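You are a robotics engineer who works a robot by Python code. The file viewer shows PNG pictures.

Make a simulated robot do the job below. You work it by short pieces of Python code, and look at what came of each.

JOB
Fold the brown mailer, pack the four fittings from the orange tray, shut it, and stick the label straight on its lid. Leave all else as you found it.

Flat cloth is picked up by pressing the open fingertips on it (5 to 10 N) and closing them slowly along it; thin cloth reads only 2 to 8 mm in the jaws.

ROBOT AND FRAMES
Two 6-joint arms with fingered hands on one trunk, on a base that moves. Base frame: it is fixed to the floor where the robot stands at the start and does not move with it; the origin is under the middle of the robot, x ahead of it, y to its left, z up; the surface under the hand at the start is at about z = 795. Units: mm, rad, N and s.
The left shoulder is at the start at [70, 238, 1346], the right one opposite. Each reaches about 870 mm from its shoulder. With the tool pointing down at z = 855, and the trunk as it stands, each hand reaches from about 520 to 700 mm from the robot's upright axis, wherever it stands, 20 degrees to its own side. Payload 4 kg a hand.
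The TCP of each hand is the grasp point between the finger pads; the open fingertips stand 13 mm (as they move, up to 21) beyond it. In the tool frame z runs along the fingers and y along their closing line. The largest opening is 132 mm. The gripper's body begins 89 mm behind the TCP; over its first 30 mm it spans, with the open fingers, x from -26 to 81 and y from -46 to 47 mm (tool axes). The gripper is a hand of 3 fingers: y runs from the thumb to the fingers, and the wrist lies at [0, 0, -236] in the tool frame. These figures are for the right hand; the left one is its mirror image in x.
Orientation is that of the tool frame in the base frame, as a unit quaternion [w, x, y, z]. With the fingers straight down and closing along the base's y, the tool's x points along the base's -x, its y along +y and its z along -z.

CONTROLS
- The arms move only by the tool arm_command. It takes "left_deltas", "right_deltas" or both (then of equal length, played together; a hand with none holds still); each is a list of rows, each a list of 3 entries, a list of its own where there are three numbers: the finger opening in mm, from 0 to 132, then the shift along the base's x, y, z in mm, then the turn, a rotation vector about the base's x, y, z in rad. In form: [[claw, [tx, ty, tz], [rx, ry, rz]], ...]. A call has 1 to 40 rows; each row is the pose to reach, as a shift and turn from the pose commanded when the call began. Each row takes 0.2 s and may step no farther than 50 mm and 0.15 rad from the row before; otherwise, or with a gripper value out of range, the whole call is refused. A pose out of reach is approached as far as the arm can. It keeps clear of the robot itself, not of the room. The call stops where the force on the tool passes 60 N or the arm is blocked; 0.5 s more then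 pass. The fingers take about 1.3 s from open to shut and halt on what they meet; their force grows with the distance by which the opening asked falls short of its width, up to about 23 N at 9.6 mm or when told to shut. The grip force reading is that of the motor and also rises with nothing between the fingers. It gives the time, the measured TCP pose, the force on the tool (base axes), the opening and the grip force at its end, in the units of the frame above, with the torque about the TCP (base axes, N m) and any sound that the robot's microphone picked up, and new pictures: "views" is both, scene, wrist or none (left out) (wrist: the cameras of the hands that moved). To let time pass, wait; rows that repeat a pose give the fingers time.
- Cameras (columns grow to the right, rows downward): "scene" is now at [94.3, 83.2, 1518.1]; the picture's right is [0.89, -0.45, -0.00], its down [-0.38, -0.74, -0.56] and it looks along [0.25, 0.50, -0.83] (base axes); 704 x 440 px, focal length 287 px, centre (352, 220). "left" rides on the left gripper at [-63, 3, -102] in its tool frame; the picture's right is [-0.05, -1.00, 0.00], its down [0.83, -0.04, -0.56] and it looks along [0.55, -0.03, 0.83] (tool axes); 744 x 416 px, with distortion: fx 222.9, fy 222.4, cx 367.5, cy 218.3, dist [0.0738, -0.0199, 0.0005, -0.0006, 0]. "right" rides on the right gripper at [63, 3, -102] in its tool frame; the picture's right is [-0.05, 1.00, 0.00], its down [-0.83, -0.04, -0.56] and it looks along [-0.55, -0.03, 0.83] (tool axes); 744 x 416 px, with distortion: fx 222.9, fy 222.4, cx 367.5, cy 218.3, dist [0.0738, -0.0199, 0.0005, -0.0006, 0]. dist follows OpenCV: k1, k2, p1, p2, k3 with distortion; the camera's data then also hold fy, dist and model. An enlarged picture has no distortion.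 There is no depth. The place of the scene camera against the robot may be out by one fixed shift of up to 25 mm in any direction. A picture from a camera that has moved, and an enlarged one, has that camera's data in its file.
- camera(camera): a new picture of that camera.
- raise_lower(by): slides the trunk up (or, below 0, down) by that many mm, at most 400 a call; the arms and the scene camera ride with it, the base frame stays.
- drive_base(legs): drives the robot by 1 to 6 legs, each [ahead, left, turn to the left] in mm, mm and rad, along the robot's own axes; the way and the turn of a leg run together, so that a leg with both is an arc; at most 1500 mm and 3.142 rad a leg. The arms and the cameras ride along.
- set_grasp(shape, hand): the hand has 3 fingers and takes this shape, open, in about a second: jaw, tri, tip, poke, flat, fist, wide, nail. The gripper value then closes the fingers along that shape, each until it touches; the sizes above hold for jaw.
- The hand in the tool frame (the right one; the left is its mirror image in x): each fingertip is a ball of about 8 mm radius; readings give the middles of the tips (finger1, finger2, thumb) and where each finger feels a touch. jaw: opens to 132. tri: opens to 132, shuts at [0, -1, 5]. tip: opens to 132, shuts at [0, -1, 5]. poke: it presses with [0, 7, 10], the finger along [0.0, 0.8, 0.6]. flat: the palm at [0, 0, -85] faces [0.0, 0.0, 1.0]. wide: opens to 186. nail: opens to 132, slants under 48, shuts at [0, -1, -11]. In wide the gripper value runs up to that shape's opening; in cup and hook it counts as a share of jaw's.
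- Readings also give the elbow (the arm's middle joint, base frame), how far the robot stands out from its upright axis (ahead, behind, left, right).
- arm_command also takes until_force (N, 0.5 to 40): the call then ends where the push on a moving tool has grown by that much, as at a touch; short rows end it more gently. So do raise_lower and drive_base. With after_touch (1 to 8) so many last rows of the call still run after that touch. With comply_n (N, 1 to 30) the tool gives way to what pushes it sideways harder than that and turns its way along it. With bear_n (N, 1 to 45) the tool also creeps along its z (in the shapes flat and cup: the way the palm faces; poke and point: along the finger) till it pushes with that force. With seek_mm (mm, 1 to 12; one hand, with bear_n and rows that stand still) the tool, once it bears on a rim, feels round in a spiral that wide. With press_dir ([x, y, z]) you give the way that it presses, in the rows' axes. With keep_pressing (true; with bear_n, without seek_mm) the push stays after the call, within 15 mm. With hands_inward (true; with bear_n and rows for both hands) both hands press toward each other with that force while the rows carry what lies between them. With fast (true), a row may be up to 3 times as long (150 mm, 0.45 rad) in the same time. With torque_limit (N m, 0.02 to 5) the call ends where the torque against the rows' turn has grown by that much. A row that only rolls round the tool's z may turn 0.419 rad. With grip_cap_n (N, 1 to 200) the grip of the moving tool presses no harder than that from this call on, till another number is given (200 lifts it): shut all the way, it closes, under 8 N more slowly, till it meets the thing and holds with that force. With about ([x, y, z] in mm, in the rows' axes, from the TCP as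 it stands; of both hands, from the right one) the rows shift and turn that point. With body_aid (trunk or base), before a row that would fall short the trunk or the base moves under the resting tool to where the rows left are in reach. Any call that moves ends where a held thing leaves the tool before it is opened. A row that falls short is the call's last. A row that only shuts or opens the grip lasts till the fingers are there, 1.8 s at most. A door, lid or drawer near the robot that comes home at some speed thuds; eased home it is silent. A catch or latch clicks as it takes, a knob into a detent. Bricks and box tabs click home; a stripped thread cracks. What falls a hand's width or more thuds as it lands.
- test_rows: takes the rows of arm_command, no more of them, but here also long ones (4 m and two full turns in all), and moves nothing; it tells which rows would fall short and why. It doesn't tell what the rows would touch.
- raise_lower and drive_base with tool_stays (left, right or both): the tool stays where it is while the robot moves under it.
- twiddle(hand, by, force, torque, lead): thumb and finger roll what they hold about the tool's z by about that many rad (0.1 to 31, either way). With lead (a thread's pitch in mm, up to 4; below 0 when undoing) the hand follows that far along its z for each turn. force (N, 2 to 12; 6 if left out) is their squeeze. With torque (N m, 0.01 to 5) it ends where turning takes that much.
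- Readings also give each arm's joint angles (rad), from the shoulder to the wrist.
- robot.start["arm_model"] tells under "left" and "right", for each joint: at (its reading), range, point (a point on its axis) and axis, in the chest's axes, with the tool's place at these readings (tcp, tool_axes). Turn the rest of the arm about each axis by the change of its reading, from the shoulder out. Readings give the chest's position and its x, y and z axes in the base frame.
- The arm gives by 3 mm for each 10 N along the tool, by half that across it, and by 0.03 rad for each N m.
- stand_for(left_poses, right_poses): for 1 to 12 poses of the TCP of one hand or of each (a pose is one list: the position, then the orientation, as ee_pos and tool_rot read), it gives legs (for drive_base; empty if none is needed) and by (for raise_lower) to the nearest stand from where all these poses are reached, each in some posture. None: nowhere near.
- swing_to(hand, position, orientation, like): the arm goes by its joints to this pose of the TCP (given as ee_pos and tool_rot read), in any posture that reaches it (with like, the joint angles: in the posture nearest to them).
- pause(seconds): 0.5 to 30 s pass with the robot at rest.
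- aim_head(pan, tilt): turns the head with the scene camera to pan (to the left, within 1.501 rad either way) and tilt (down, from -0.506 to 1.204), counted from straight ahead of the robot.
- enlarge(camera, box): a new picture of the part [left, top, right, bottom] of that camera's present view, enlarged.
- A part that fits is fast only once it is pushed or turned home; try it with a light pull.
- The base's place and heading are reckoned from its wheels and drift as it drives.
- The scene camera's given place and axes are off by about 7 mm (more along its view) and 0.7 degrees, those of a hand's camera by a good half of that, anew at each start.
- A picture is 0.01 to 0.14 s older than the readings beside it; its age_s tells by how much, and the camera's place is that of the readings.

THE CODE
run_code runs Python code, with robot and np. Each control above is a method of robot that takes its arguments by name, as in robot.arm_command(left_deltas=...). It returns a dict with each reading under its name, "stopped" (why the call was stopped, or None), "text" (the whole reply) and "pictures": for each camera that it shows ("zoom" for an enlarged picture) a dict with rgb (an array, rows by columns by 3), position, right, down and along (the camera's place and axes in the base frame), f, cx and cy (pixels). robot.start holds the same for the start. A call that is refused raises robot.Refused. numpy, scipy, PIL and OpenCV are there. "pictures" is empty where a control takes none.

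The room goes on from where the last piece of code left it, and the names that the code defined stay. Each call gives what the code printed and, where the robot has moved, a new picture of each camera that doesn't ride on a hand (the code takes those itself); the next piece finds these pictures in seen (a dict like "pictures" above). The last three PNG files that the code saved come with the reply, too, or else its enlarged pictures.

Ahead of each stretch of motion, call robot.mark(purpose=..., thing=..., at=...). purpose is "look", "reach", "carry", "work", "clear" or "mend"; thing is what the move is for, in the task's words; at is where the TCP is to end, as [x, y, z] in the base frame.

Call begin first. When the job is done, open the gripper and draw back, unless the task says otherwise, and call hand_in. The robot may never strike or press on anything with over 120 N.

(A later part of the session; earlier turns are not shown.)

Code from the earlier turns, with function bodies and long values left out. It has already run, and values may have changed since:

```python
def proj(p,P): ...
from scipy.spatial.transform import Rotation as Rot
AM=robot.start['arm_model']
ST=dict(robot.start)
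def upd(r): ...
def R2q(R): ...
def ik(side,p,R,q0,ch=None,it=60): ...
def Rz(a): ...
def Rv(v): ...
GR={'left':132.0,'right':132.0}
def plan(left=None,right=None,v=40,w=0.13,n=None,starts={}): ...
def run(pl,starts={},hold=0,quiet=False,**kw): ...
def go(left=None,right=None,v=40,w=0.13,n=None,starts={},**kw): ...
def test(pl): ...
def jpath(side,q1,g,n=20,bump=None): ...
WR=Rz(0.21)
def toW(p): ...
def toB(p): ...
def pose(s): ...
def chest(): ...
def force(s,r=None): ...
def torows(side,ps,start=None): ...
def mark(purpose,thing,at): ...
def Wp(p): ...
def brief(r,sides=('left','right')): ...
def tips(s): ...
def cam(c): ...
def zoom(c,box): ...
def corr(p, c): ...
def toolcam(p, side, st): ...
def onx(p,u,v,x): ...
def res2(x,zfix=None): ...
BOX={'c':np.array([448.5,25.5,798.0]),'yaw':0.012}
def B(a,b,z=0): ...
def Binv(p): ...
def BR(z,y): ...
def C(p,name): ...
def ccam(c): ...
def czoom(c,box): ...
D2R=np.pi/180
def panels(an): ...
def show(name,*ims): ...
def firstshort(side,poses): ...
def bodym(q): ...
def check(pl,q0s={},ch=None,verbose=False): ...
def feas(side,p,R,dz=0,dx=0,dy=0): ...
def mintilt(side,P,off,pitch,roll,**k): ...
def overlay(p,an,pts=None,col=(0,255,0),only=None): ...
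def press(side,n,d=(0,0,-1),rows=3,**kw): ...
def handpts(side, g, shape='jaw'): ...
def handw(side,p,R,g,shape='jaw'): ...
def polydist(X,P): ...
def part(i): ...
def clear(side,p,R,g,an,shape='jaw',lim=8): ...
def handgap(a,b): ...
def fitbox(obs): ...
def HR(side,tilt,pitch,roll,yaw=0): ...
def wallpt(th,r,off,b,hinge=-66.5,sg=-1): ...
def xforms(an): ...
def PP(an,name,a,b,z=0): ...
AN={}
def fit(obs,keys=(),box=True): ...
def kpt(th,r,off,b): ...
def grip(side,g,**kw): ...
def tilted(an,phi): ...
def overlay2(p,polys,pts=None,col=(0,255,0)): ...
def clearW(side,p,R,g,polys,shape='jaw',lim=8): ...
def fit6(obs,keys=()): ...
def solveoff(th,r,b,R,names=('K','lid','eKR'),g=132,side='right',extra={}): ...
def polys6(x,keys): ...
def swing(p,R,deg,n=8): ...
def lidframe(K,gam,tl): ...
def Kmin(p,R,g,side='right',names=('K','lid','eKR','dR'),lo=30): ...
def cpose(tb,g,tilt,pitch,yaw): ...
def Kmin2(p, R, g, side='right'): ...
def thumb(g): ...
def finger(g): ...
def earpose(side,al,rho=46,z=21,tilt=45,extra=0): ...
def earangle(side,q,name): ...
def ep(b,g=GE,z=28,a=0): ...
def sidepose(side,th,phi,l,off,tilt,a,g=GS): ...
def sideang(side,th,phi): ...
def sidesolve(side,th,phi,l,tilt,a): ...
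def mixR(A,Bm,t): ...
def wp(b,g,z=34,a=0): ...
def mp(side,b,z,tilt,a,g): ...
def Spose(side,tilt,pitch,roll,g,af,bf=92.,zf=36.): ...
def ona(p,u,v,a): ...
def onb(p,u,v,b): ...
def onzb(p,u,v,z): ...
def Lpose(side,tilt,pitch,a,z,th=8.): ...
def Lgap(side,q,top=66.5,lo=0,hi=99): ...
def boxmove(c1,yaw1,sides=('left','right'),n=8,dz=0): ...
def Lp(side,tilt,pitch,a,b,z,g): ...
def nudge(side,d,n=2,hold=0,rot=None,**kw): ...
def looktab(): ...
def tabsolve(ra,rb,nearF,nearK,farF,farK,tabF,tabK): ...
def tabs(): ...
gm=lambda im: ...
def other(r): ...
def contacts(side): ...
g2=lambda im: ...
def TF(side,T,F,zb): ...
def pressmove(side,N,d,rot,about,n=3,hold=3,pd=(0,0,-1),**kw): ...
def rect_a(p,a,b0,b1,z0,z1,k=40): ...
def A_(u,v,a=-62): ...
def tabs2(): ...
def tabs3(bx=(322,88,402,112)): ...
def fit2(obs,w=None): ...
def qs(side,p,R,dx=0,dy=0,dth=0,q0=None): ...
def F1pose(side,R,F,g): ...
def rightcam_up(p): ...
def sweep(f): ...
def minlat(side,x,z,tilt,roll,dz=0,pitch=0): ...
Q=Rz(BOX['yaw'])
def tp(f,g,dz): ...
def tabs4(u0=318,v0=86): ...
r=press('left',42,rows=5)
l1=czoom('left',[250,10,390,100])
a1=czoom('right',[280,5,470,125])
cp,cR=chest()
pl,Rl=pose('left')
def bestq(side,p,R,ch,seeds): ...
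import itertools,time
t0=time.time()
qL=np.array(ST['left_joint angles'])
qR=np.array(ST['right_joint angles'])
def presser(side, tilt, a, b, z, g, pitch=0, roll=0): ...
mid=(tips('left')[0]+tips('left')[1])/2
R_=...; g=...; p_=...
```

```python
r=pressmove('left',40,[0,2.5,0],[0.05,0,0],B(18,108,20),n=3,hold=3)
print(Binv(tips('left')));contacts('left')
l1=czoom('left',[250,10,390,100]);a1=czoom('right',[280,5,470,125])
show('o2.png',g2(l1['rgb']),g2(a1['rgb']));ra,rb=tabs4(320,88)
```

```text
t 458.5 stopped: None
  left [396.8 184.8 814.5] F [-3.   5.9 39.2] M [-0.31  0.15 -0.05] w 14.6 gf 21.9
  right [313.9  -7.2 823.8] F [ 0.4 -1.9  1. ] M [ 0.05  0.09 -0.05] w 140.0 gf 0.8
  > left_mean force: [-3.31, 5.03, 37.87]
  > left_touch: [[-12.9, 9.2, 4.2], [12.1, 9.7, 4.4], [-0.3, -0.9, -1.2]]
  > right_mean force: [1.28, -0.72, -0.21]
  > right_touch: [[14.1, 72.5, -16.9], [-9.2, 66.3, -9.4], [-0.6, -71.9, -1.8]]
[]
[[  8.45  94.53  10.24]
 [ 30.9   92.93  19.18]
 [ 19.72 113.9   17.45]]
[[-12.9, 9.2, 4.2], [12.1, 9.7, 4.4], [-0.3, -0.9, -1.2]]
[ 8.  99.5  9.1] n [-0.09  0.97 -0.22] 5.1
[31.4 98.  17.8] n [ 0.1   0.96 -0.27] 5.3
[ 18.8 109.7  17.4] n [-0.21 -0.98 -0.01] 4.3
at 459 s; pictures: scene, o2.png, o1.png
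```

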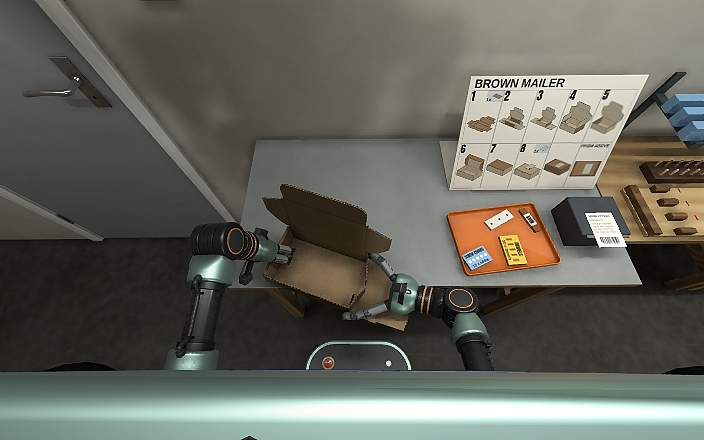

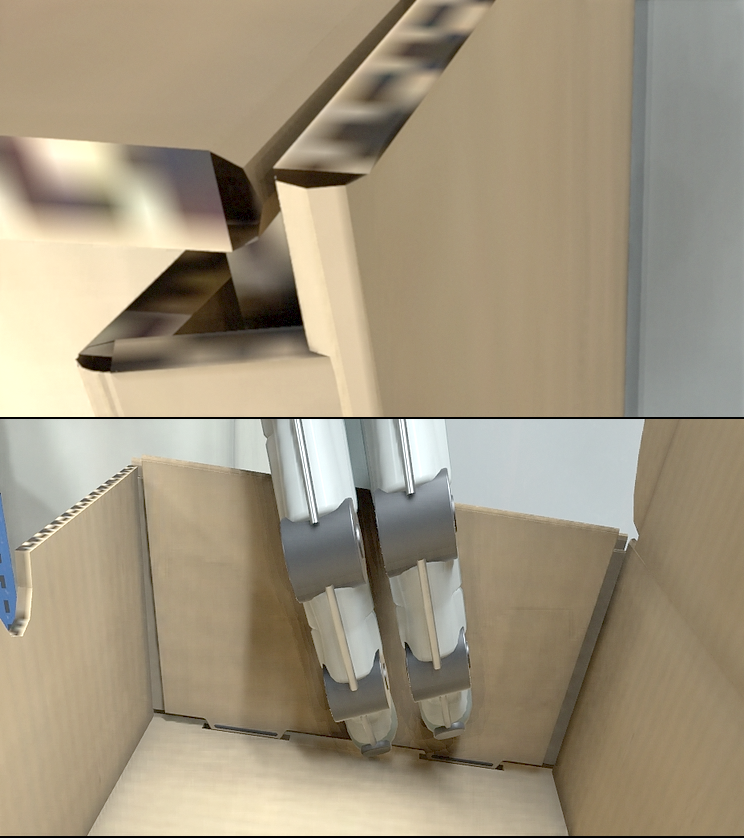

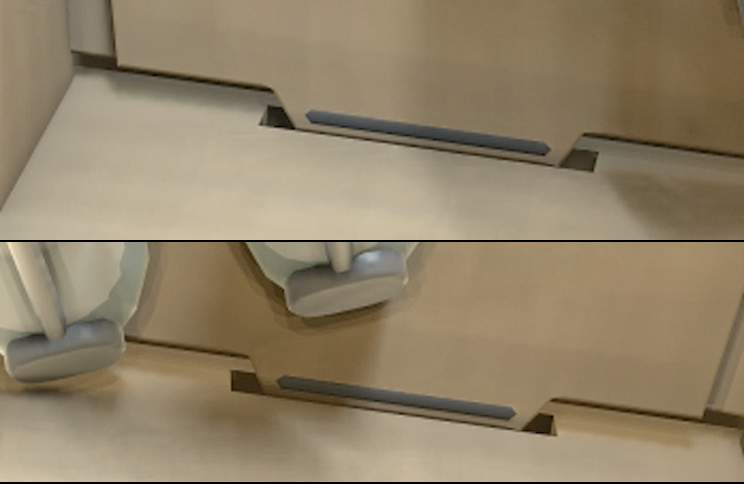

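```python
def PB(p,R):
    q=Rot.from_matrix(WR@R).as_quat();return [float(x) for x in np.r_[toB(p),q[3],q[:3]]]
print(PB(*pose('left')),ST['left_ee_pos'],ST['left_tool_rot'])
pl,Rl=pose('left');print((Q.T@Rl)[:,2],Binv(pl))
th=tips('left')[2]
cp,cR=chest()
for dt in (13,20):
    rv=Q@np.array([-dt*D2R,0,0]);pL=th+Rv(rv)@(pl-th)+[0,0,2];RL=Rv(rv)@Rl
    print(dt,Binv(pL+RL@thumb(8)).round(0),clear('left',pL,RL,8,AN,'wide',8).get('table'))
    for tilt in (70,80):
        pr_=presser('right',tilt,42,102,72,70);ph_=presser('right',tilt,42,95,95,70)
        try:
            r=robot.stand_for(left_poses=[PB(pL,RL)],right_poses=[PB(*pr_[:2]),PB(*ph_[:2])]);print(' ',tilt,r.get('text'))
        except Exception as e: print(e)
```

```text
[357.29999999999995, 675.0999999999999, 814.5, 0.07299051185014913, 0.978872754812274, -0.08098947205290519, 0.1729775143846] [357.3, 675.1, 814.5] [0.073, 0.979, -0.081, 0.173]
[ 0.34 -0.14 -0.93] [ 19.42 108.66  16.5 ]
13 [ 22. 119.  12.] (5.8, 'thtip')
  70 legs: [[-225.0, 150.0, 0.0]]
by: -300.0
  80 legs: [[-225.0, 150.0, 0.0]]
by: -300.0
20 [ 22. 118.  11.] (5.3, 'thtip')
  70 legs: [[-225.0, 150.0, 0.0]]
by: -300.0
  80 legs: [[-150.0, 150.0, 0.0]]
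by: -100.0
at 459 s; pictures: scene
```

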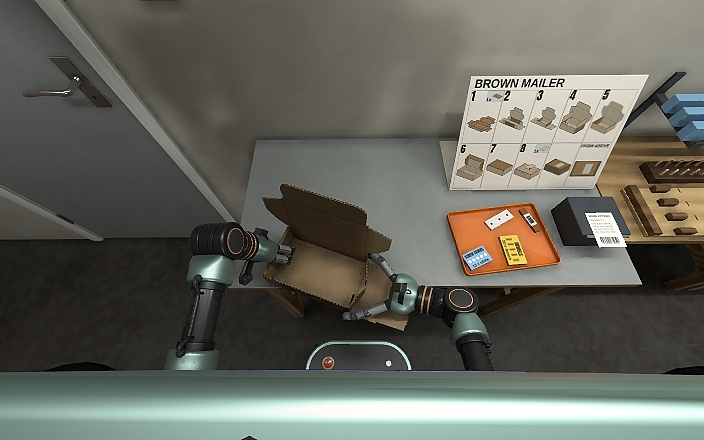

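```python
def okpose(side,p,R,d):
    p0,R0=pose(side);t=WR@(p-np.array(d,float)-p0);rv=WR@Rot.from_matrix(R@R0.T).as_rotvec()
    r=robot.test_rows(**{side+'_deltas':[[float(GR[side]),[float(x) for x in t],[float(x) for x in rv]]]})
    return r['text']
rv=Q@np.array([-15*D2R,0,0]);pL=th+Rv(rv)@(pl-th)+[0,0,2];RL=Rv(rv)@Rl
pr_=presser('right',72,42,102,72,70)
for d in [(-220,170,-60),(-200,160,-60),(-200,180,-40),(-180,160,-60)]:
    print(d,'L:',okpose('left',pL,RL,d)[:150],'| R:',okpose('right',pr_[0],pr_[1],d)[:150])
    print('   ',bestq('left',pL,RL,(cp+d,cR),[qL]),bestq('right',pr_[0],pr_[1],(cp+d,cR),[qR]))
```

```text
(-220, 170, -60) L: every row is in reach
left fingertips at the last pose, as now bent (base frame): [[593.0, 541.0, 857.0], [616.0, 540.0, 865.0], [607.0, 560.0, 859.0] | R: every row is in reach
right fingertips at the last pose, as now bent (base frame): [[672.0, 548.0, 953.0], [664.0, 544.0, 929.0], [508.0, 560.0, 941.0
    (np.float64(0.031189035307118335), array([ 0.53, -0.18,  0.  ,  1.08,  0.31, -1.37, -1.84])) (np.float64(0.047315339165532794), array([ 0.39, -0.13,  0.  ,  1.11,  1.14, -1.21,  0.06]))
(-200, 160, -60) L: every row is in reach
left fingertips at the last pose, as now bent (base frame): [[572.0, 546.0, 857.0], [594.0, 545.0, 865.0], [585.0, 565.0, 859.0] | R: every row is in reach
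right fingertips at the last pose, as now bent (base frame): [[650.0, 554.0, 953.0], [643.0, 550.0, 929.0], [487.0, 566.0, 941.0
    (np.float64(0.014807139587240947), array([ 0.45, -0.18,  0.  ,  1.21,  0.31, -1.42, -1.84])) (np.float64(0.005458344058267978), array([ 0.32, -0.15,  0.  ,  1.21,  1.1 , -1.22,  0.08]))
(-200, 180, -40) L: left hand would fall short: row 1 (row 1: the arm would meet the robot's body; short by 86.0 mm and 0.07 rad; another posture of the arm reaches the l | R: every row is in reach
right fingertips at the last pose, as now bent (base frame): [[654.0, 534.0, 933.0], [647.0, 530.0, 909.0], [491.0, 546.0, 921.0
    (np.float64(-0.015782507580769656), array([ 0.46, -0.21,  0.  ,  1.13,  0.28, -1.34, -1.85])) (np.float64(0.05373499792436533), array([ 0.33, -0.11,  0.  ,  1.14,  1.17, -1.21,  0.02]))
(-180, 160, -60) L: left hand would fall short: row 1 (row 1: the arm would meet the robot's body; short by 51.0 mm and 0.052 rad; the last pose is in reach with the trun | R: every row is in reach
right fingertips at the last pose, as now bent (base frame): [[631.0, 549.0, 953.0], [623.0, 546.0, 929.0], [467.0, 561.0, 941.0
    (np.float64(-0.019440033111537025), array([ 0.38, -0.19,  0.  ,  1.32,  0.29, -1.46, -1.84])) (np.float64(-0.004612357370588682), array([ 0.25, -0.16,  0.  ,  1.31,  1.08, -1.24,  0.11]))
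at 459 s; pictures: scene
```

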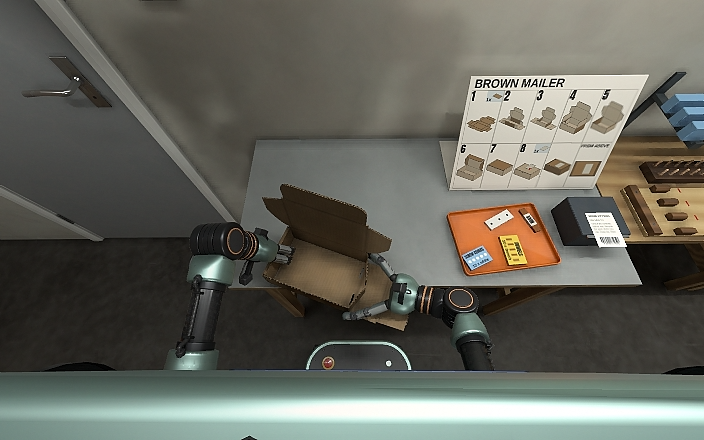

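```python
pr,Rr=pose('right');print(Binv(pr),Binv(tips('right')))
a0=Binv(pr)[0]
RP=HR('right',72,0,0)
PR=[(B(a0,-108,28),Rr,156),(B(a0,-128,36),mixR(Rr,RP,0.3),150),(B(-2,-131,64),mixR(Rr,RP,0.7),100),(B(-3,-112,108),RP,70)]
for p_,R_,g in PR: print(clear('right',p_,R_,g,AN,'wide',8),qs('right',p_,R_)[1:])
for d in [(0,0,0),(-70,25,0),(-140,60,0),(-190,110,0),(-230,165,0),(-230,165,-40)]:
    print(d,[ (round(float(m),2),q_.round(2)[[0,1,3,5]]) for m,q_ in (bestq('left',pL,RL,(cp+d,cR),[qL]),bestq('right',*PR[-1][:2],(cp+d,cR),[qR]),bestq('right',*pr_[:2],(cp+d,cR),[qR]))])
```

```text
[ -0.92 -99.53  25.8 ] [[  78.96  -92.71   50.27]
 [  75.68  -95.89   26.92]
 [ -80.88 -100.89   11.1 ]]
{'K': (1.5, 'f1tip'), 'lid': (3.9, 'f1tip'), 'eKR': (1.5, 'f1tip'), 'dR': (4.8, 'f1mid')} (np.float64(0.0), np.float64(0.08))
{'K': (6.9, 'f1tip'), 'eKR': (6.9, 'f1tip'), 'dR': (6.5, 'f1tip')} (np.float64(0.0), np.float64(0.13))
{'dR': (6.5, 'f1tip')} (np.float64(0.0), np.float64(0.13))
{} (np.float64(0.0), np.float64(0.04))
(0, 0, 0) [(0.45, array([-0.21,  0.29,  1.82, -1.35])), (0.04, array([-0.52, -0.12,  1.94, -1.27])), (-2.41, array([-0.29, -0.4 ,  1.52, -1.16]))]
(-70, 25, 0) [(0.32, array([ 0.01,  0.16,  1.61, -1.41])), (0.15, array([-0.31, -0.01,  1.8 , -1.26])), (-1.61, array([-0.05, -0.4 ,  1.32, -1.09]))]
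(-140, 60, 0) [(0.21, array([ 0.24,  0.05,  1.35, -1.38])), (0.25, array([-0.09,  0.09,  1.6 , -1.26])), (-0.2, array([ 0.19, -0.36,  1.1 , -1.06]))]
(-190, 110, 0) [(0.12, array([ 0.42, -0.06,  1.09, -1.29])), (0.36, array([ 0.07,  0.2 ,  1.4 , -1.28])), (-0.07, array([ 0.36, -0.23,  0.93, -1.07]))]
(-230, 165, 0) [(0.09, array([ 0.62, -0.15,  0.75, -1.14])), (0.45, array([ 0.23,  0.29,  1.16, -1.34])), (0.1, array([ 0.52, -0.11,  0.71, -1.1 ]))]
(-230, 165, -40) [(0.07, array([ 0.58, -0.16,  0.95, -1.29])), (0.48, array([ 0.21,  0.32,  1.32, -1.35])), (0.06, array([ 0.45, -0.13,  0.96, -1.16]))]
at 459 s; pictures: none, as the robot has not moved
```

```python
mark('work','left side wall: hold it pinched for the press',pL)
r=press('left',4,rows=5)
r=upd(robot.arm_command(left_deltas=[[0,[0,0,0],[0,0,0]]]*2,grip_cap_n=6));brief(r,['left'])
pl,Rl=pose('left');th=tips('left')[2];print(Binv(tips('left')),(Q.T@Rl)[:,2])
rv=Q@np.array([-15*D2R,0,0])
r=pressmove('left',3,[0,0,0],[-15*D2R,0,0],th+Q@np.array([0,-7,0]),n=4,hold=1)
print(Binv(tips('left')),(Q.T@pose('left')[1])[:,2]);contacts('left');contacts('right')
l1=czoom('left',[250,0,430,110]);a1=czoom('right',[280,5,470,125])
show('o2.png',g2(l1['rgb']),g2(a1['rgb']))
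```

```text
t 459.9 stopped: None
  left [395.7 183.6 817.4] F [2.3 0.9 5.3] M [-0.04 -0.01  0.02] w 11.6 gf 22.2
  right [316.   -6.8 822.9] F [-0.6 -1.5 -0.7] M [ 0.06  0.02 -0.13] w 141.3 gf 1.0
  > left_mean force: [0.48, 1.86, 13.29]
  > left_touch: [[-12.1, 7.9, 4.4], [12.2, 8.0, 4.3], [0.5, -0.8, 1.0]]
  > right_mean force: [-0.29, -1.54, 0.13]
  > right_touch: [[14.6, 71.1, -16.9], -, [-1.6, -73.1, -2.5]]
t 460.7 stopped: None
  left [395.4 183.1 817.4] F [ 0.1 -0.5  5.1] M [-0.04 -0.02  0.  ] w 10.2 gf 7.4
  > left_mean force: [0.88, 1.1, 5.78]
  > left_touch: [[-12.3, 8.6, 5.4], [11.5, 8.0, 3.7], [0.4, -0.6, 2.5]]
  > right_mean force: [-0.22, -1.67, -0.03]
  > right_touch: [[14.1, 71.7, -15.2], -, [-1.6, -72.2, -1.6]]
[[  7.47  92.81  12.52]
 [ 29.9   91.52  20.39]
 [ 19.6  113.55  16.84]] [ 0.33 -0.14 -0.94]
t 462.1 stopped: None
  left [396.8 185.7 816.1] F [-0.   1.4  2.4] M [ 0.02 -0.05 -0.05] w 10.4 gf 6.1
  right [316.1  -6.3 822.6] F [-0.3 -0.3  0.1] M [ 0.05  0.05 -0.05] w 140.7 gf 0.3
  > left_touch: [[-11.2, 7.7, 2.6], [12.2, 9.8, 3.8], [-0.6, -1.4, 4.1]]
  > right_touch: [[14.2, 72.5, -15.6], [-9.3, 65.7, -9.7], [-0.8, -72.9, -1.8]]
[]
[[  8.1   94.38  14.96]
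 [ 30.88  94.05  22.36]
 [ 20.17 117.32  13.99]] [ 0.33 -0.37 -0.87]
[[-11.2, 7.7, 2.6], [12.2, 9.8, 3.8], [-0.6, -1.4, 4.1]]
[  8.8 100.8  14.9] n [ 0.11  0.99 -0.  ] 6.4
[31.1 99.5 22.4] n [0.04 1.   0.01] 5.5
[ 20.  109.2  13.8] n [-0.02 -1.   -0.02] 8.1
[[14.2, 72.5, -15.6], [-9.3, 65.7, -9.7], [-0.8, -72.9, -1.8]]
[  69.9 -106.8   54. ] n [-0.54 -0.8   0.26] 20.1
[  67.2 -107.4   29. ] n [-0.6  -0.75  0.26] 17.8
[ -70.8 -102.7   12.4] n [ 0.98 -0.16  0.09] 9.2
at 462 s; pictures: scene, o2.png
```

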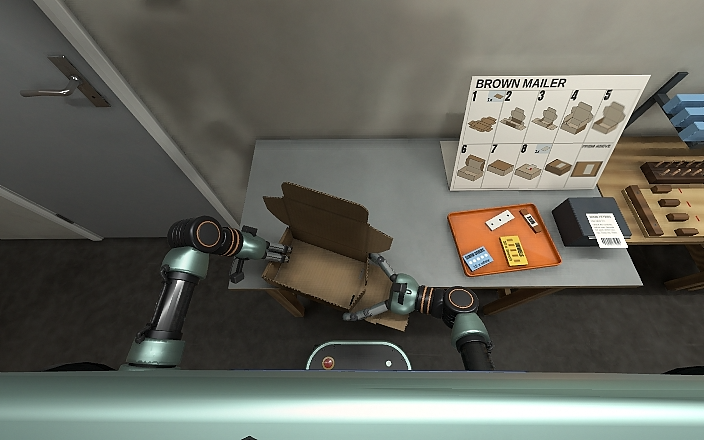

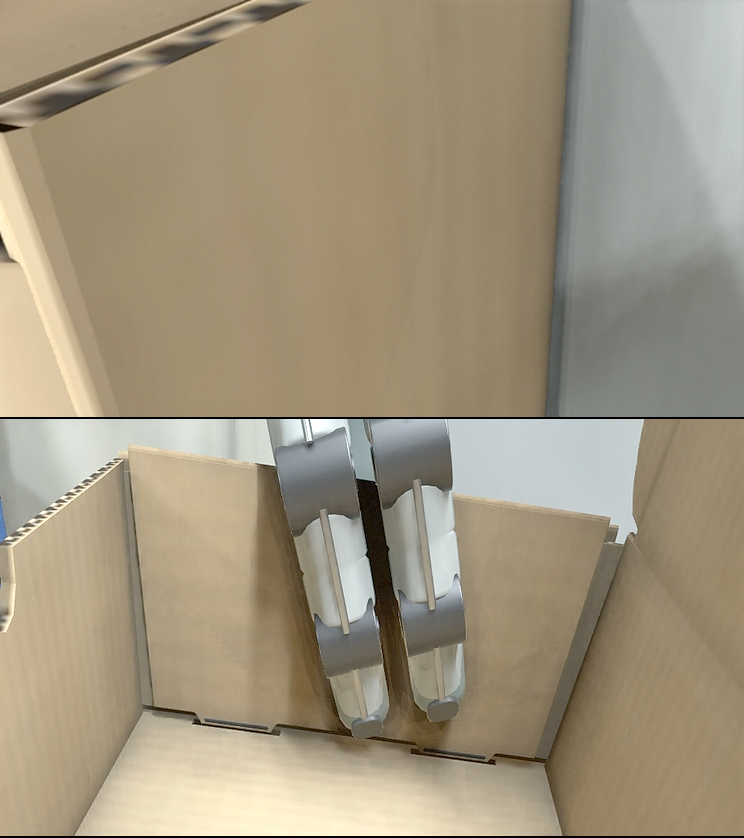

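```python
r=upd(robot.arm_command(left_deltas=[[0,[0,0,0],[0,0,0]]]*2,grip_cap_n=20));brief(r,['left'])
pr,Rr=pose('right');a0=Binv(pr)[0]
PR=[(B(a0,-108,28),Rr,156),(B(a0,-128,36),mixR(Rr,RP,0.3),150),(B(-2,-131,64),mixR(Rr,RP,0.7),100),(B(-3,-114,108),RP,70)]
mark('clear','front and back walls',PR[-1][0])
r=go(right=PR,v=22,w=0.13,grip_cap_n=20)
contacts('left')
s2=czoom('scene',[225,165,425,335]);show('o1.png',g2(s2['rgb']));l1=czoom('left',[150,0,350,120]);show('o2.png',g2(l1['rgb']))
pl,Rl=pose('left');cp,cR=chest()
for d in [(0,0,0),(-140,55,0),(-230,160,0)]:
    print(d,[ (round(float(m),2),q_.round(2)[[0,1,3,5]]) for m,q_ in (bestq('left',pl,Rl,(cp+d,cR),[qL]),bestq('right',*pr_[:2],(cp+d,cR),[qR]))])
```

```text
t 462.9 stopped: None
  left [397.  185.7 815.7] F [-0.4  1.6  0.3] M [ 0.06 -0.07 -0.11] w 9.8 gf 20.4
  > left_mean force: [-0.35, 1.5, 0.98]
  > left_touch: [[-10.9, 8.0, 3.1], [11.8, 7.9, 3.3], [0.8, -1.2, 3.1]]
  > right_mean force: [0.12, -1.64, 0.31]
  > right_touch: [[14.3, 71.8, -16.1], [-8.9, 65.9, -10.1], [-0.5, -72.2, -1.7]]
right 7 rows; err 0.0 margins [0.62 0.29 0.56 1.47 0.74 2.5 ] body 0.05 jump 0.08 q_end [-0.54 -0.11  0.    1.95  1.19 -1.27 -0.07]
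t 464.8 stopped: None
  left [397.  185.5 815.6] F [-0.8  0.2  0.9] M [ 0.07 -0.   -0.03] w 9.9 gf 20.1
  right [306.2 -20.  905.5] F [-0.5  0.2 -0.5] M [-0.01  0.01 -0.02] w 79.6 gf 5.6
  > left_touch: [[-10.4, 8.6, 2.8], [11.9, 9.0, 3.8], [0.1, -1.2, 2.2]]
[[-10.4, 8.6, 2.8], [11.9, 9.0, 3.8], [0.1, -1.2, 2.2]]
[ 9.8 99.8 14.9] n [0.28 0.95 0.1 ] 4.6
[ 31.1 100.2  21.5] n [-0.18  0.98  0.09] 5.2
[ 20.3 109.7  15.3] n [-0.09 -0.95  0.29] 5.5
(0, 0, 0) [(0.45, array([-0.21,  0.29,  1.82, -1.37])), (-2.43, array([-0.31, -0.4 ,  1.53, -1.17]))]
(-140, 55, 0) [(0.21, array([ 0.24,  0.05,  1.36, -1.4 ])), (-0.21, array([ 0.18, -0.37,  1.12, -1.06]))]
(-230, 160, 0) [(0.09, array([ 0.62, -0.15,  0.77, -1.17])), (0.08, array([ 0.5 , -0.12,  0.75, -1.1 ]))]
at 465 s; pictures: scene, o1.png, o2.png
```

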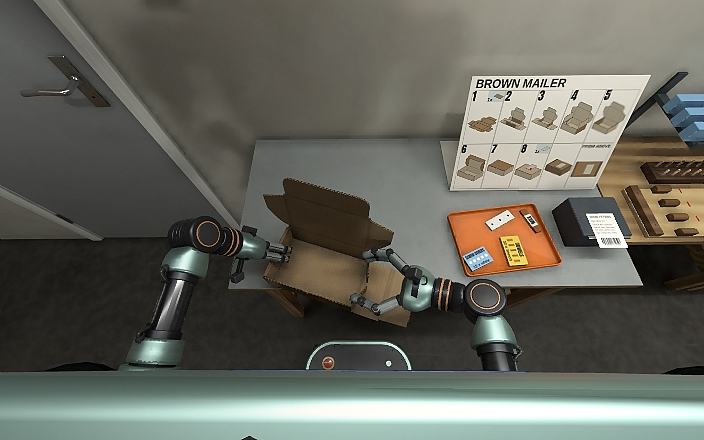

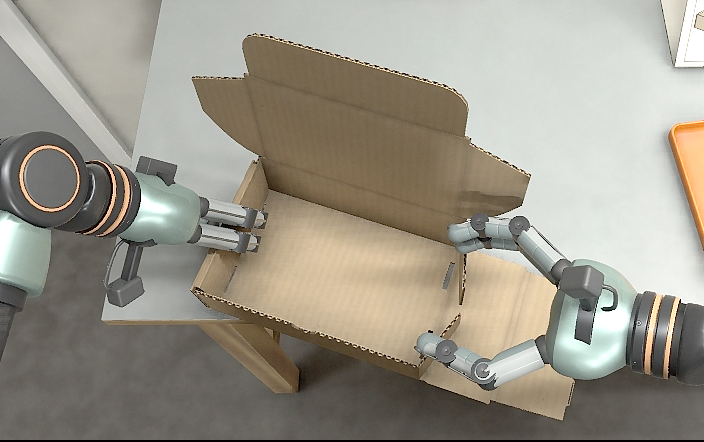

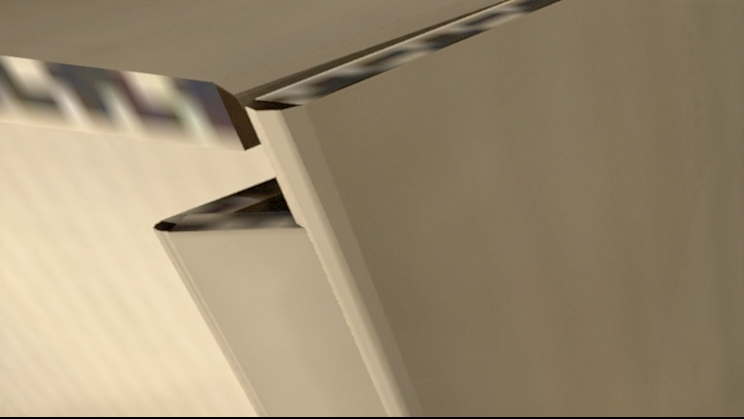

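```python
mark('reach','left side wall top (base shift for two-hand press)',pose('right')[0])
r=upd(robot.drive_base(legs=[[-140,55,0],[-90,107,0]],tool_stays='both'));brief(r);other(r);print(chest()[0],ST['left_joint angles'],ST['right_joint angles'])
contacts('left')
s=ccam('scene');uv=proj(s,np.array([B(0,0,40)]))[0];print(uv)
s2=czoom('scene',[int(uv[0]-90),int(uv[1]-75),int(uv[0]+100),int(uv[1]+55)]);show('o1.png',overlay(s2,AN,only=['base','F','K','oL','oR','iR']))
show('o2.png',g2(ccam('right')['rgb']))
```

```text
t 471.6 stopped: None
  left [397.1 183.  816.3] F [0.6 1.2 0.8] M [ 0.03 -0.01 -0.01] w 9.9 gf 20.3
  right [307.7 -22.2 905.1] F [-0.4 -0.3  0.5] M [-0.02  0.01  0.05] w 69.5 gf 0.0
  > left_touch: [[-11.2, 8.5, 4.3], [12.0, 9.7, 3.6], [0.8, -0.7, 3.0]]
[]
[-221.94  141.68 1345.7 ] [0.571, -0.157, 0.0, 0.853, 0.346, -1.201, -1.916] [0.194, 0.309, 0.0, 1.218, 1.587, -1.339, -0.084]
[[-11.2, 8.5, 4.3], [12.0, 9.7, 3.6], [0.8, -0.7, 3.0]]
[10.3 97.1 14. ] n [ 0.21  0.98 -0.04] 6.1
[31.8 97.2 22.7] n [-0.2   0.96  0.19] 4.7
[ 22.  106.6  15.7] n [ 0.21 -0.97 -0.07] 6.5
[380.25 190.03]
at 472 s; pictures: scene, o1.png, o2.png
```

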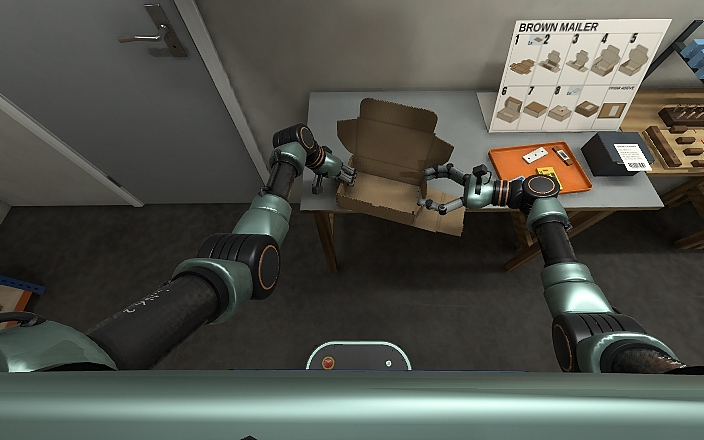

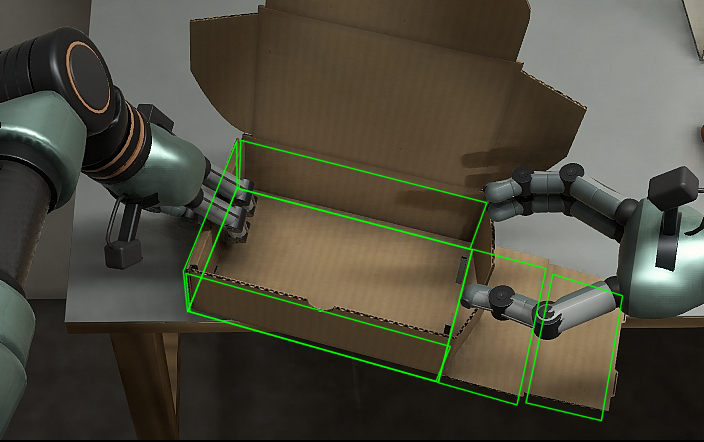

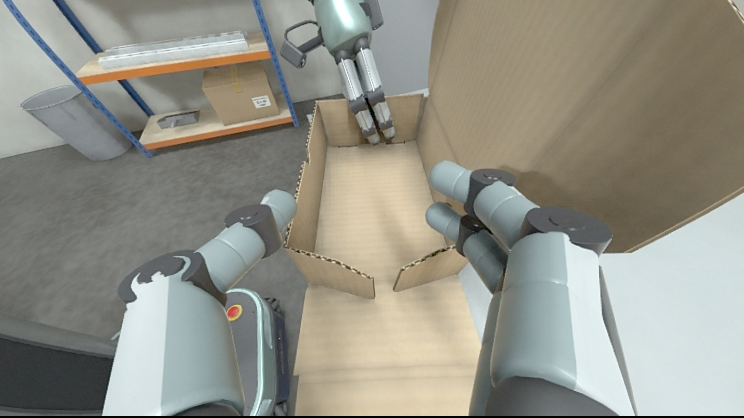

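```python
BOX['c']=BOX['c']+Q@np.array([1,-2.3,0])
pl,Rl=pose('left');print(Binv(tips('left')))
AN.update(K=82,F=88)
for tilt,a,g,pitch in [(72,44,70,0),(72,44,80,0),(72,44,76,8),(65,44,76,0)]:
    for b_,z_ in ((60,95),(95,84),(101,72)):
        P_=presser('right',tilt,a,b_,z_,g,pitch)
        print(tilt,a,g,pitch,b_,z_,'gap',handgap((pl,Rl,10),P_),clear('right',*P_,AN,'wide',6),qs('right',*P_[:2])[1:])
```

```text
[[  7.97  93.44  14.2 ]
 [ 31.77  94.94  21.74]
 [ 19.58 115.24  16.14]]
72 44 70 0 60 95 gap 29.6 {} (np.float64(115.3), np.float64(-0.241))
72 44 70 0 95 84 gap 4.4 {} (np.float64(143.6), np.float64(-0.241))
72 44 70 0 101 72 gap 4.5 {'eKL': (2.7, 'f2tip'), 'oL': (1.2, 'f2tip'), 'sL': (-2.7, 'f2tip'), 'iL': (-2.7, 'f2tip')} (np.float64(136.9), np.float64(-0.241))
72 44 80 0 60 95 gap 29.6 {} (np.float64(120.4), np.float64(-0.241))
72 44 80 0 95 84 gap 13.2 {} (np.float64(148.8), np.float64(-0.241))
72 44 80 0 101 72 gap 11.7 {'eKL': (2.7, 'f2tip'), 'oL': (1.2, 'f2tip'), 'sL': (-2.7, 'f2tip'), 'iL': (-2.7, 'f2tip')} (np.float64(141.9), np.float64(-0.241))
72 44 76 8 60 95 gap 29.6 {} (np.float64(121.1), np.float64(-0.241))
72 44 76 8 95 84 gap 12.1 {} (np.float64(149.0), np.float64(-0.241))
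72 44 76 8 101 72 gap 11.7 {'eFL': (2.0, 'thtip'), 'eKL': (2.7, 'f2tip'), 'oL': (-2.0, 'thtip'), 'sL': (-3.7, 'thtip'), 'iL': (-3.7, 'thtip')} (np.float64(142.1), np.float64(-0.241))
65 44 76 0 60 95 gap 29.6 {} (np.float64(166.2), np.float64(-0.241))
65 44 76 0 95 84 gap 9.0 {} (np.float64(195.9), np.float64(-0.241))
65 44 76 0 101 72 gap 10.2 {'eKL': (2.7, 'f2tip'), 'oL': (1.2, 'f2tip'), 'sL': (-2.7, 'f2tip'), 'iL': (-2.7, 'f2tip')} (np.float64(188.3), np.float64(-0.241))
at 472 s; pictures: none, as the robot has not moved
```

```python
cp,cR=chest()
PH=[presser('right',72,44,40,96,78),presser('right',72,44,92,86,78),presser('right',72,44,101,81,78)]
mark('reach','left side wall top',PH[-1][0])
r=go(right=PH,v=35,hold=1);print(Binv(tips('right')));contacts('left')
rc=ccam('right');lc=ccam('left');show('o2.png',g2(rc['rgb']),g2(lc['rgb']))
s2=czoom('scene',[305,140,385,205]);show('o1.png',g2(s2['rgb']))
```

```text
right 7 rows; err 0.0 margins [1.38 0.28 0.84 1.36 0.69 2.87] body 0.063 jump 0.13 q_end [ 0.44 -0.13  0.    0.88  1.21 -1.13 -0.13]
t 474.0 stopped: None
  left [397.7 184.2 815.2] F [ 0.  -0.4  1.4] M [ 0.04 -0.02 -0.01] w 9.8 gf 19.5
  right [373.8 182.1 894.5] F [ 0.3  0.5 -0.8] M [-0.02  0.    0.04] w 77.2 gf 0.1
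  > left_touch: [[-10.7, 9.5, 3.5], [12.2, 9.2, 3.9], [0.5, -0.7, 3.0]]
[[ 44.04 109.16 106.43]
 [ 44.23 102.05  83.83]
 [-51.12 105.93  95.01]]
[[-10.7, 9.5, 3.5], [12.2, 9.2, 3.9], [0.5, -0.7, 3.0]]
[  9.7 100.1  14.1] n [0.25 0.95 0.18] 5.6
[ 31.4 101.2  21.2] n [-0.12  0.99  0.11] 5.0
[ 21.  110.2  14.5] n [ 0.17 -0.98 -0.08] 6.5
at 474 s; pictures: scene, o2.png, o1.png
```

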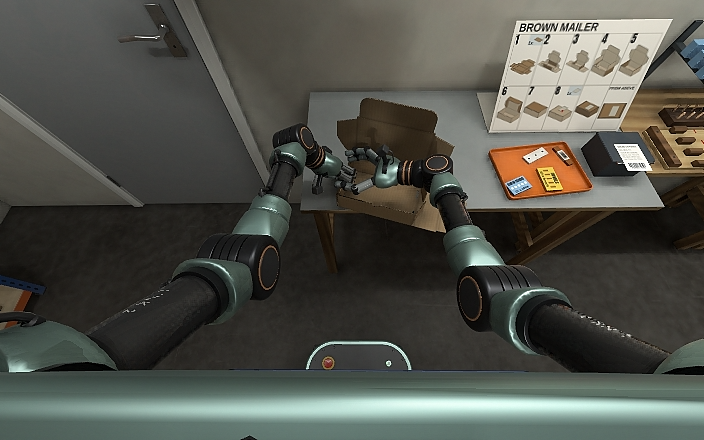

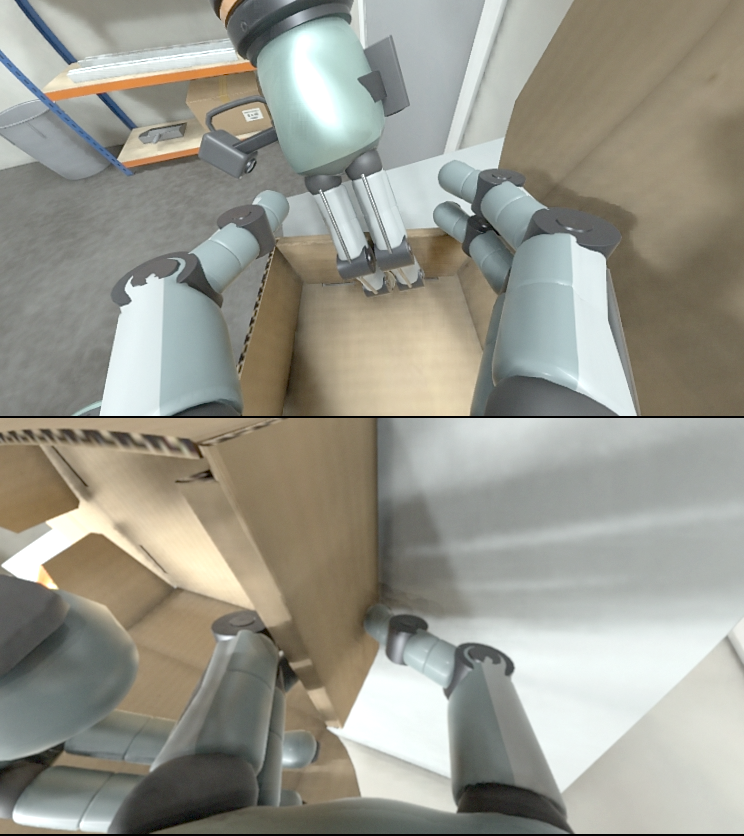

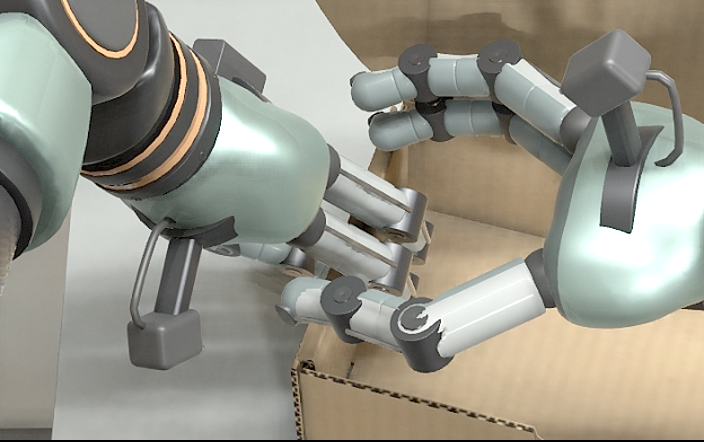

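```python
l1=czoom('left',[265,270,375,350]);show('o1.png',g2(l1['rgb']))
print(Binv(l1['position']))
print('proj of right low tip',proj(l1,tips('right')[1:2]),proj(l1,np.array([B(44,100.7,64),B(44,107,62),B(63,100.7,64),B(67,107,62)])))
r1=czoom('right',[400,180,500,260]);show('o2.png',g2(r1['rgb']))
```

```text
[-73.38 142.02  90.89]
proj of right low tip [[284.18 334.5 ]] [[380.55 125.83]
 [445.7  131.27]
 [412.81 184.04]
 [475.28 199.65]]
at 474 s; pictures: o1.png, o2.png
```

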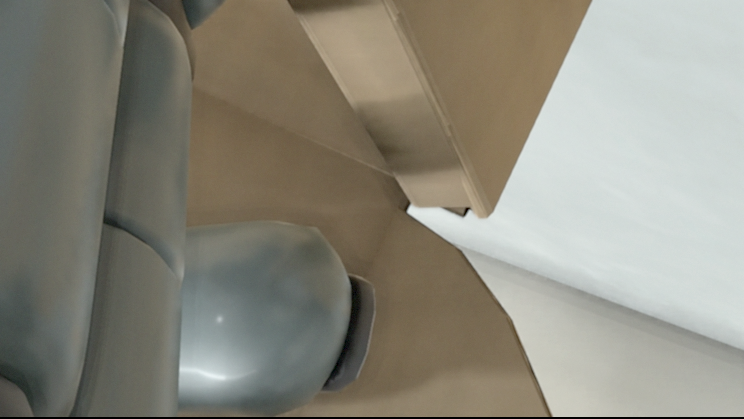

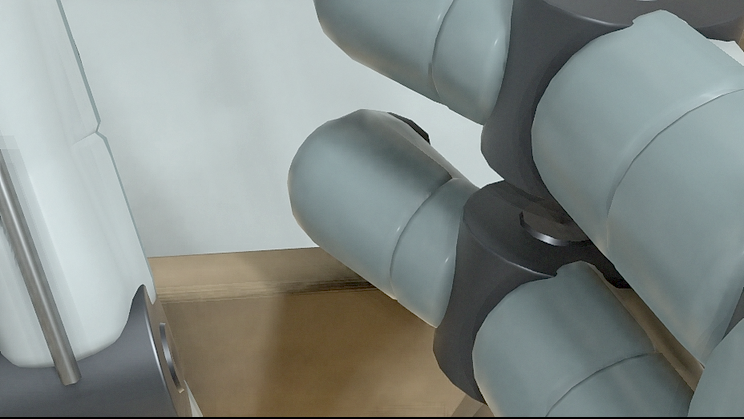

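```python
p,R=pose('right')
mark('work','left side wall tabs into slots',p+[0,0,-12])
r=go(right=[(p+Q@np.array([0,0.8,-13.]),R,78)],n=3,until_force=3);contacts('right')
r=press('left',18,rows=3,keep_pressing=True);other(r)
r=press('right',24,rows=5);other(r);contacts('right');contacts('left')
l1=czoom('left',[265,260,375,340]);r1=czoom('right',[310,260,450,310]);l2=czoom('left',[150,0,350,120])
show('o2.png',g2(l1['rgb']),g2(r1['rgb']),g2(l2['rgb']))
```

```text
right 3 rows; err 0.0 margins [1.6  0.28 0.77 1.62 0.88 2.81] body 0.065 jump 0.06 q_end [ 0.46 -0.12  0.    0.81  1.24 -1.12 -0.19]
t 475.5 stopped: stopped in row 3 (right hand): the force on the tool changed by as much as was asked; the commanded pose now lies on the row's line, as far along as the tool got
  left [397.7 184.2 815.2] F [ 0.9 -0.4  1.6] M [ 0.05 -0.02 -0.05] w 9.8 gf 20.2
  right [374.7 181.1 881.9] F [-0.5 -0.5  1.9] M [-0.01 -0.12 -0.03] w 77.4 gf 0.2
  > left_touch: [[-10.6, 9.1, 4.2], [11.5, 9.2, 4.6], [0.6, -0.5, 3.3]]
  > right_touch: [-, [-16.7, 45.0, 8.8], -]
[None, [-16.7, 45.0, 8.8], None]
[ 43.6 103.8  65.6] n [-0.1   0.39 -0.92] 6.0
t 476.3 stopped: None
  left [398.5 184.9 814.8] F [-2.9  2.8 15.6] M [-0.09  0.01 -0.05] w 11.1 gf 20.0
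  right [371.4 181.6 883. ] F [-0.3 -0.  -0.5] M [ 0.02 -0.06 -0.01] w 78.5 gf 0.1
  > left_mean force: [-2.95, 1.39, 10.08]
  > left_touch: [[-10.7, 9.2, 4.3], [11.7, 10.3, 3.2], [-0.2, 1.1, 1.0]]
  > right_mean force: [0.31, -0.11, 0.77]
  > right_touch: [-, [-17.5, 48.4, 9.0], -]
[]
t 477.8 stopped: None
  left [398.2 185.5 812.9] F [-0.9  3.8 16.4] M [-0.09  0.01 -0.01] w 11.2 gf 19.7
  right [374.8 180.8 877.3] F [-1.2 -1.6 21.5] M [-0.27 -0.92 -0.1 ] w 77.6 gf 0.0
  > left_mean force: [-1.56, 3.04, 15.59]
  > left_touch: [[-10.7, 10.2, 4.0], [12.6, 9.7, 4.1], [-0.1, 1.4, 1.1]]
  > right_mean force: [-1.27, -1.5, 15.39]
  > right_touch: [-, [-15.5, 45.1, 10.0], -]
[]
[None, [-15.5, 45.1, 10.0], None]
[ 44.5 105.4  63.6] n [-0.19  0.58 -0.79] 6.2
[[-10.7, 10.2, 4.0], [12.6, 9.7, 4.1], [-0.1, 1.4, 1.1]]
[  9.9 100.5  11.5] n [0.18 0.98 0.12] 5.8
[ 31.8 102.   19.3] n [-0.05  1.    0.01] 5.7
[ 19.7 110.3  14.4] n [ 0.01 -0.99  0.1 ] 5.9
at 478 s; pictures: scene, o2.png
```

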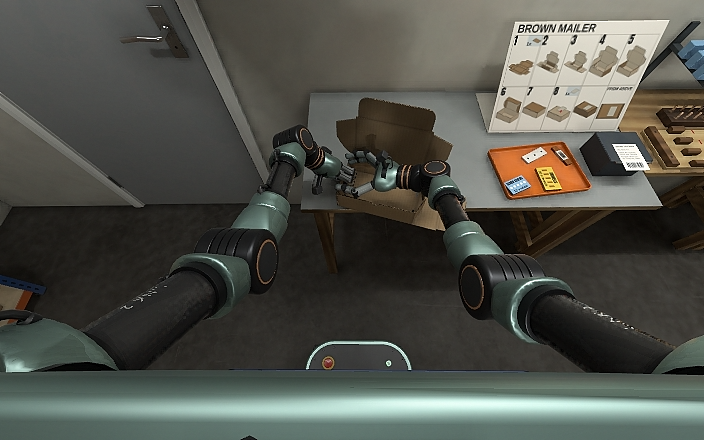

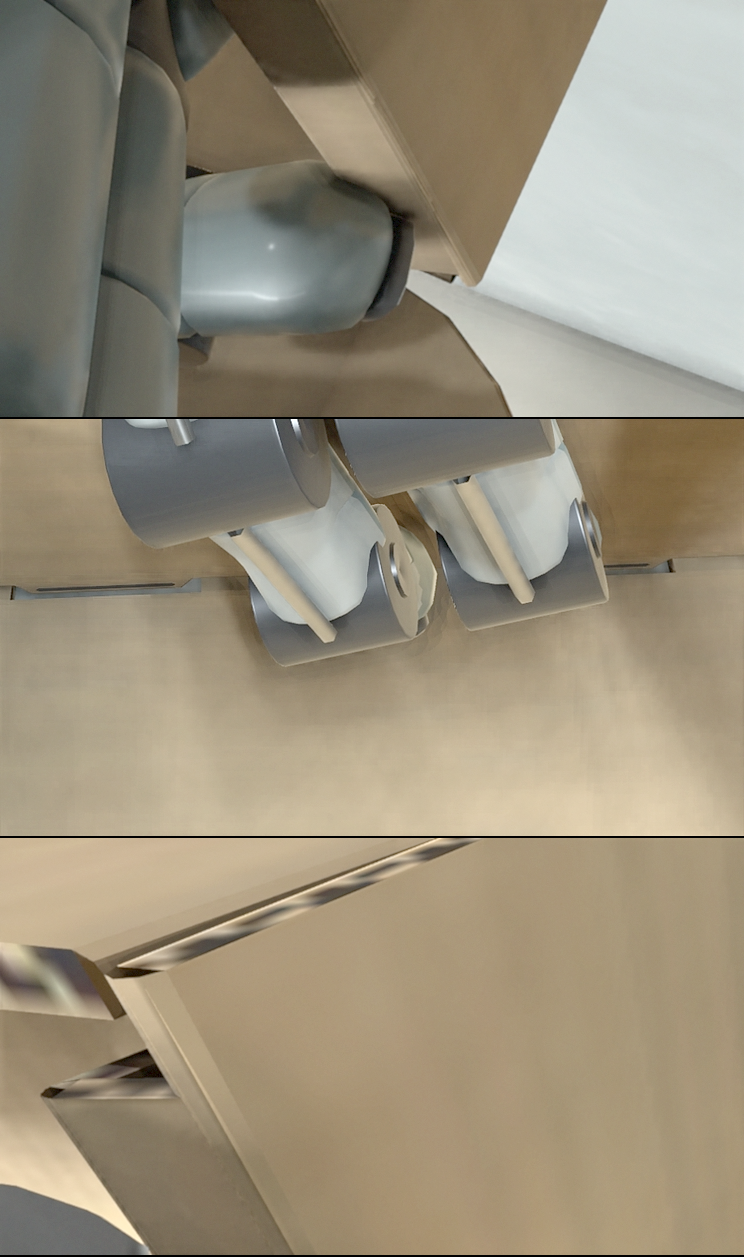

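```python
r1=czoom('right',[306,272,356,300]);r2=czoom('right',[415,268,451,290]);l2=czoom('left',[140,30,230,90])
show('o2.png',g2(r1['rgb']),g2(r2['rgb']),g2(l2['rgb']));print(Binv(r1['position']),r1['f'],Binv(l2['position']))
```

```text
[ -0.86  23.8  167.28] 3160.9 [-74.31 143.75  84.9 ]
at 478 s; pictures: o2.png
```

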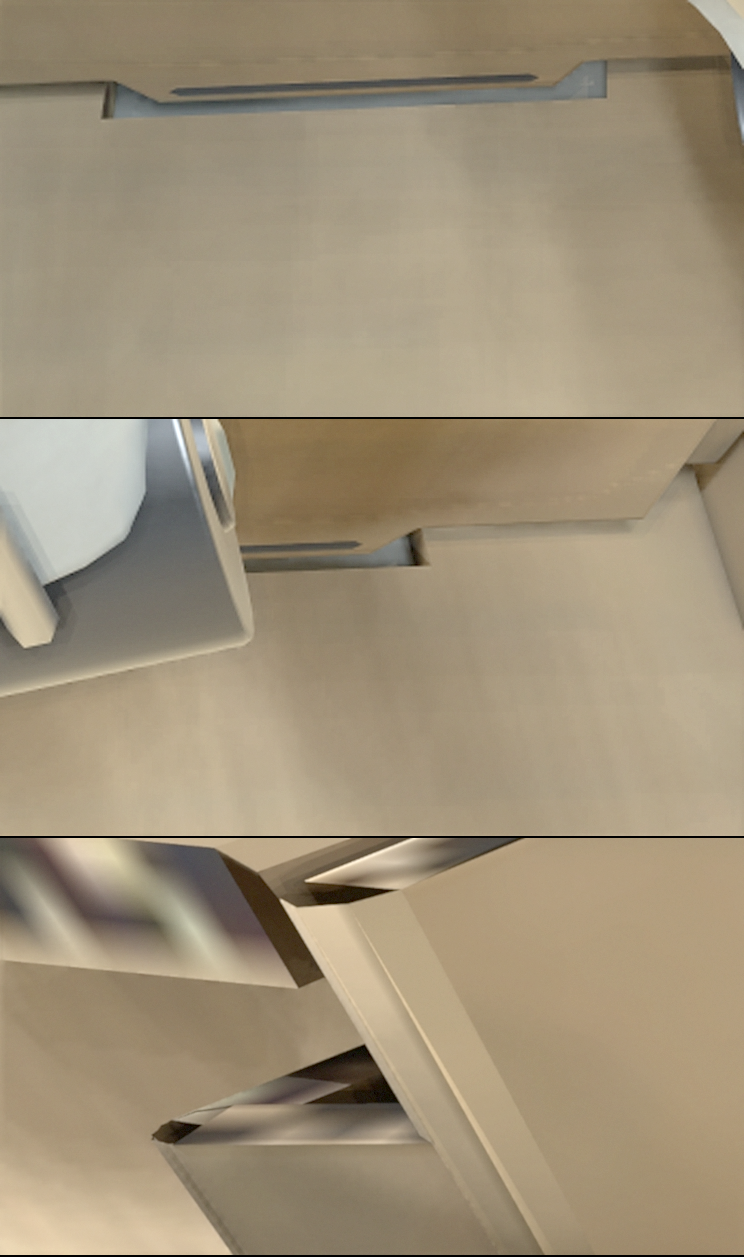

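```python
def prof(l2,pts,a=-63):
    P={k:ona(l2,u,v,a)[1:] for k,(u,v) in pts.items()}
    for k in P: print(k,P[k].round(2))
    d=P['in']-P['out'];print('strip slope',np.degrees(np.arctan2(d[1],-d[0])).round(1),np.linalg.norm(d).round(2))
    if 'w0' in P: e=P['w1']-P['w0'];print('inner wall from vertical',np.degrees(np.arctan2(e[0],-e[1])).round(1))
prof(l2,{'out':(430,1143-838),'in':(172,1144-838),'w0':(176,1122-838),'w1':(365,1044-838)})
c_=ona(l2,300,280,-63);o=rect_a(l2,-63,c_[1]-7,c_[1]+7,c_[2]-7,c_[2]+5,k=60);show('o1.png',o)
# same figures for the earlier unloaded view are gone; look from the scene camera too
s2=czoom('scene',[335,165,375,195]);show('o2.png',g2(s2['rgb']))
```

```text
out [112.62  65.19]
in [108.05  66.72]
w0 [107.26  66.03]
w1 [107.66  62.2 ]
strip slope 18.6 4.82
inner wall from vertical 6.0
at 478 s; pictures: o1.png, o2.png
```

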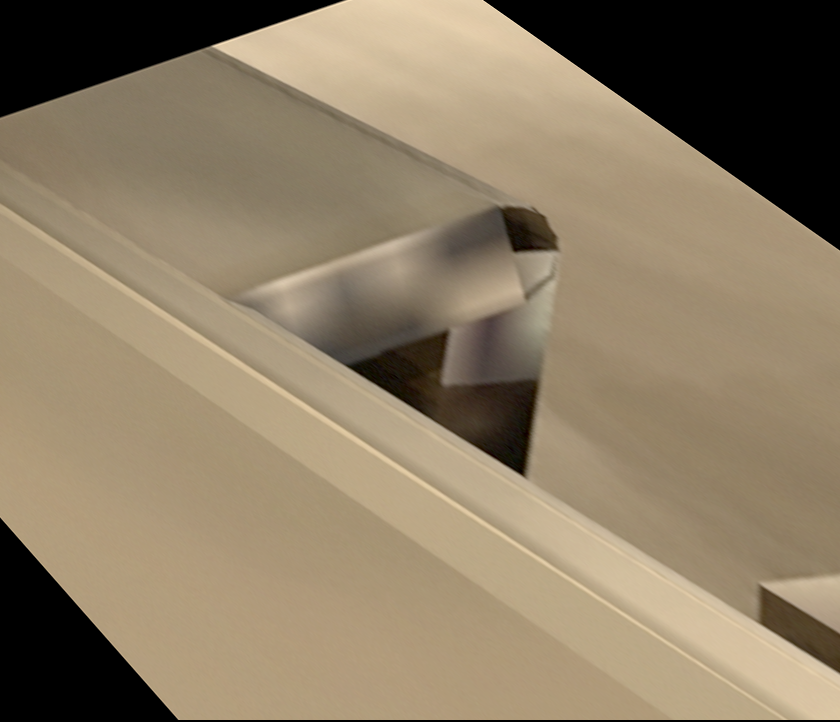

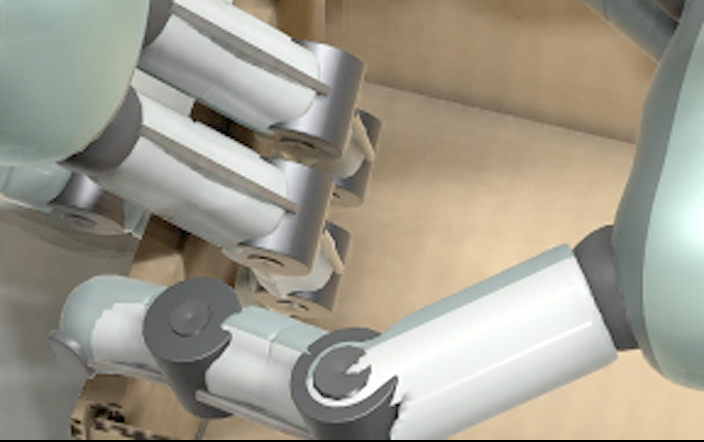

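```python
rc=ccam('right');r3=czoom('right',[420,200,540,400]);s3=czoom('scene',[325,120,465,235])
show('o1.png',g2(rc['rgb']),g2(r3['rgb']));show('o2.png',overlay(s3,AN,only=['base','K','lid']))
l1=czoom('left',[300,285,360,325]);show('o3.png',g2(l1['rgb']))
```

```text
at 478 s; pictures: o1.png, o2.png, o3.png
```

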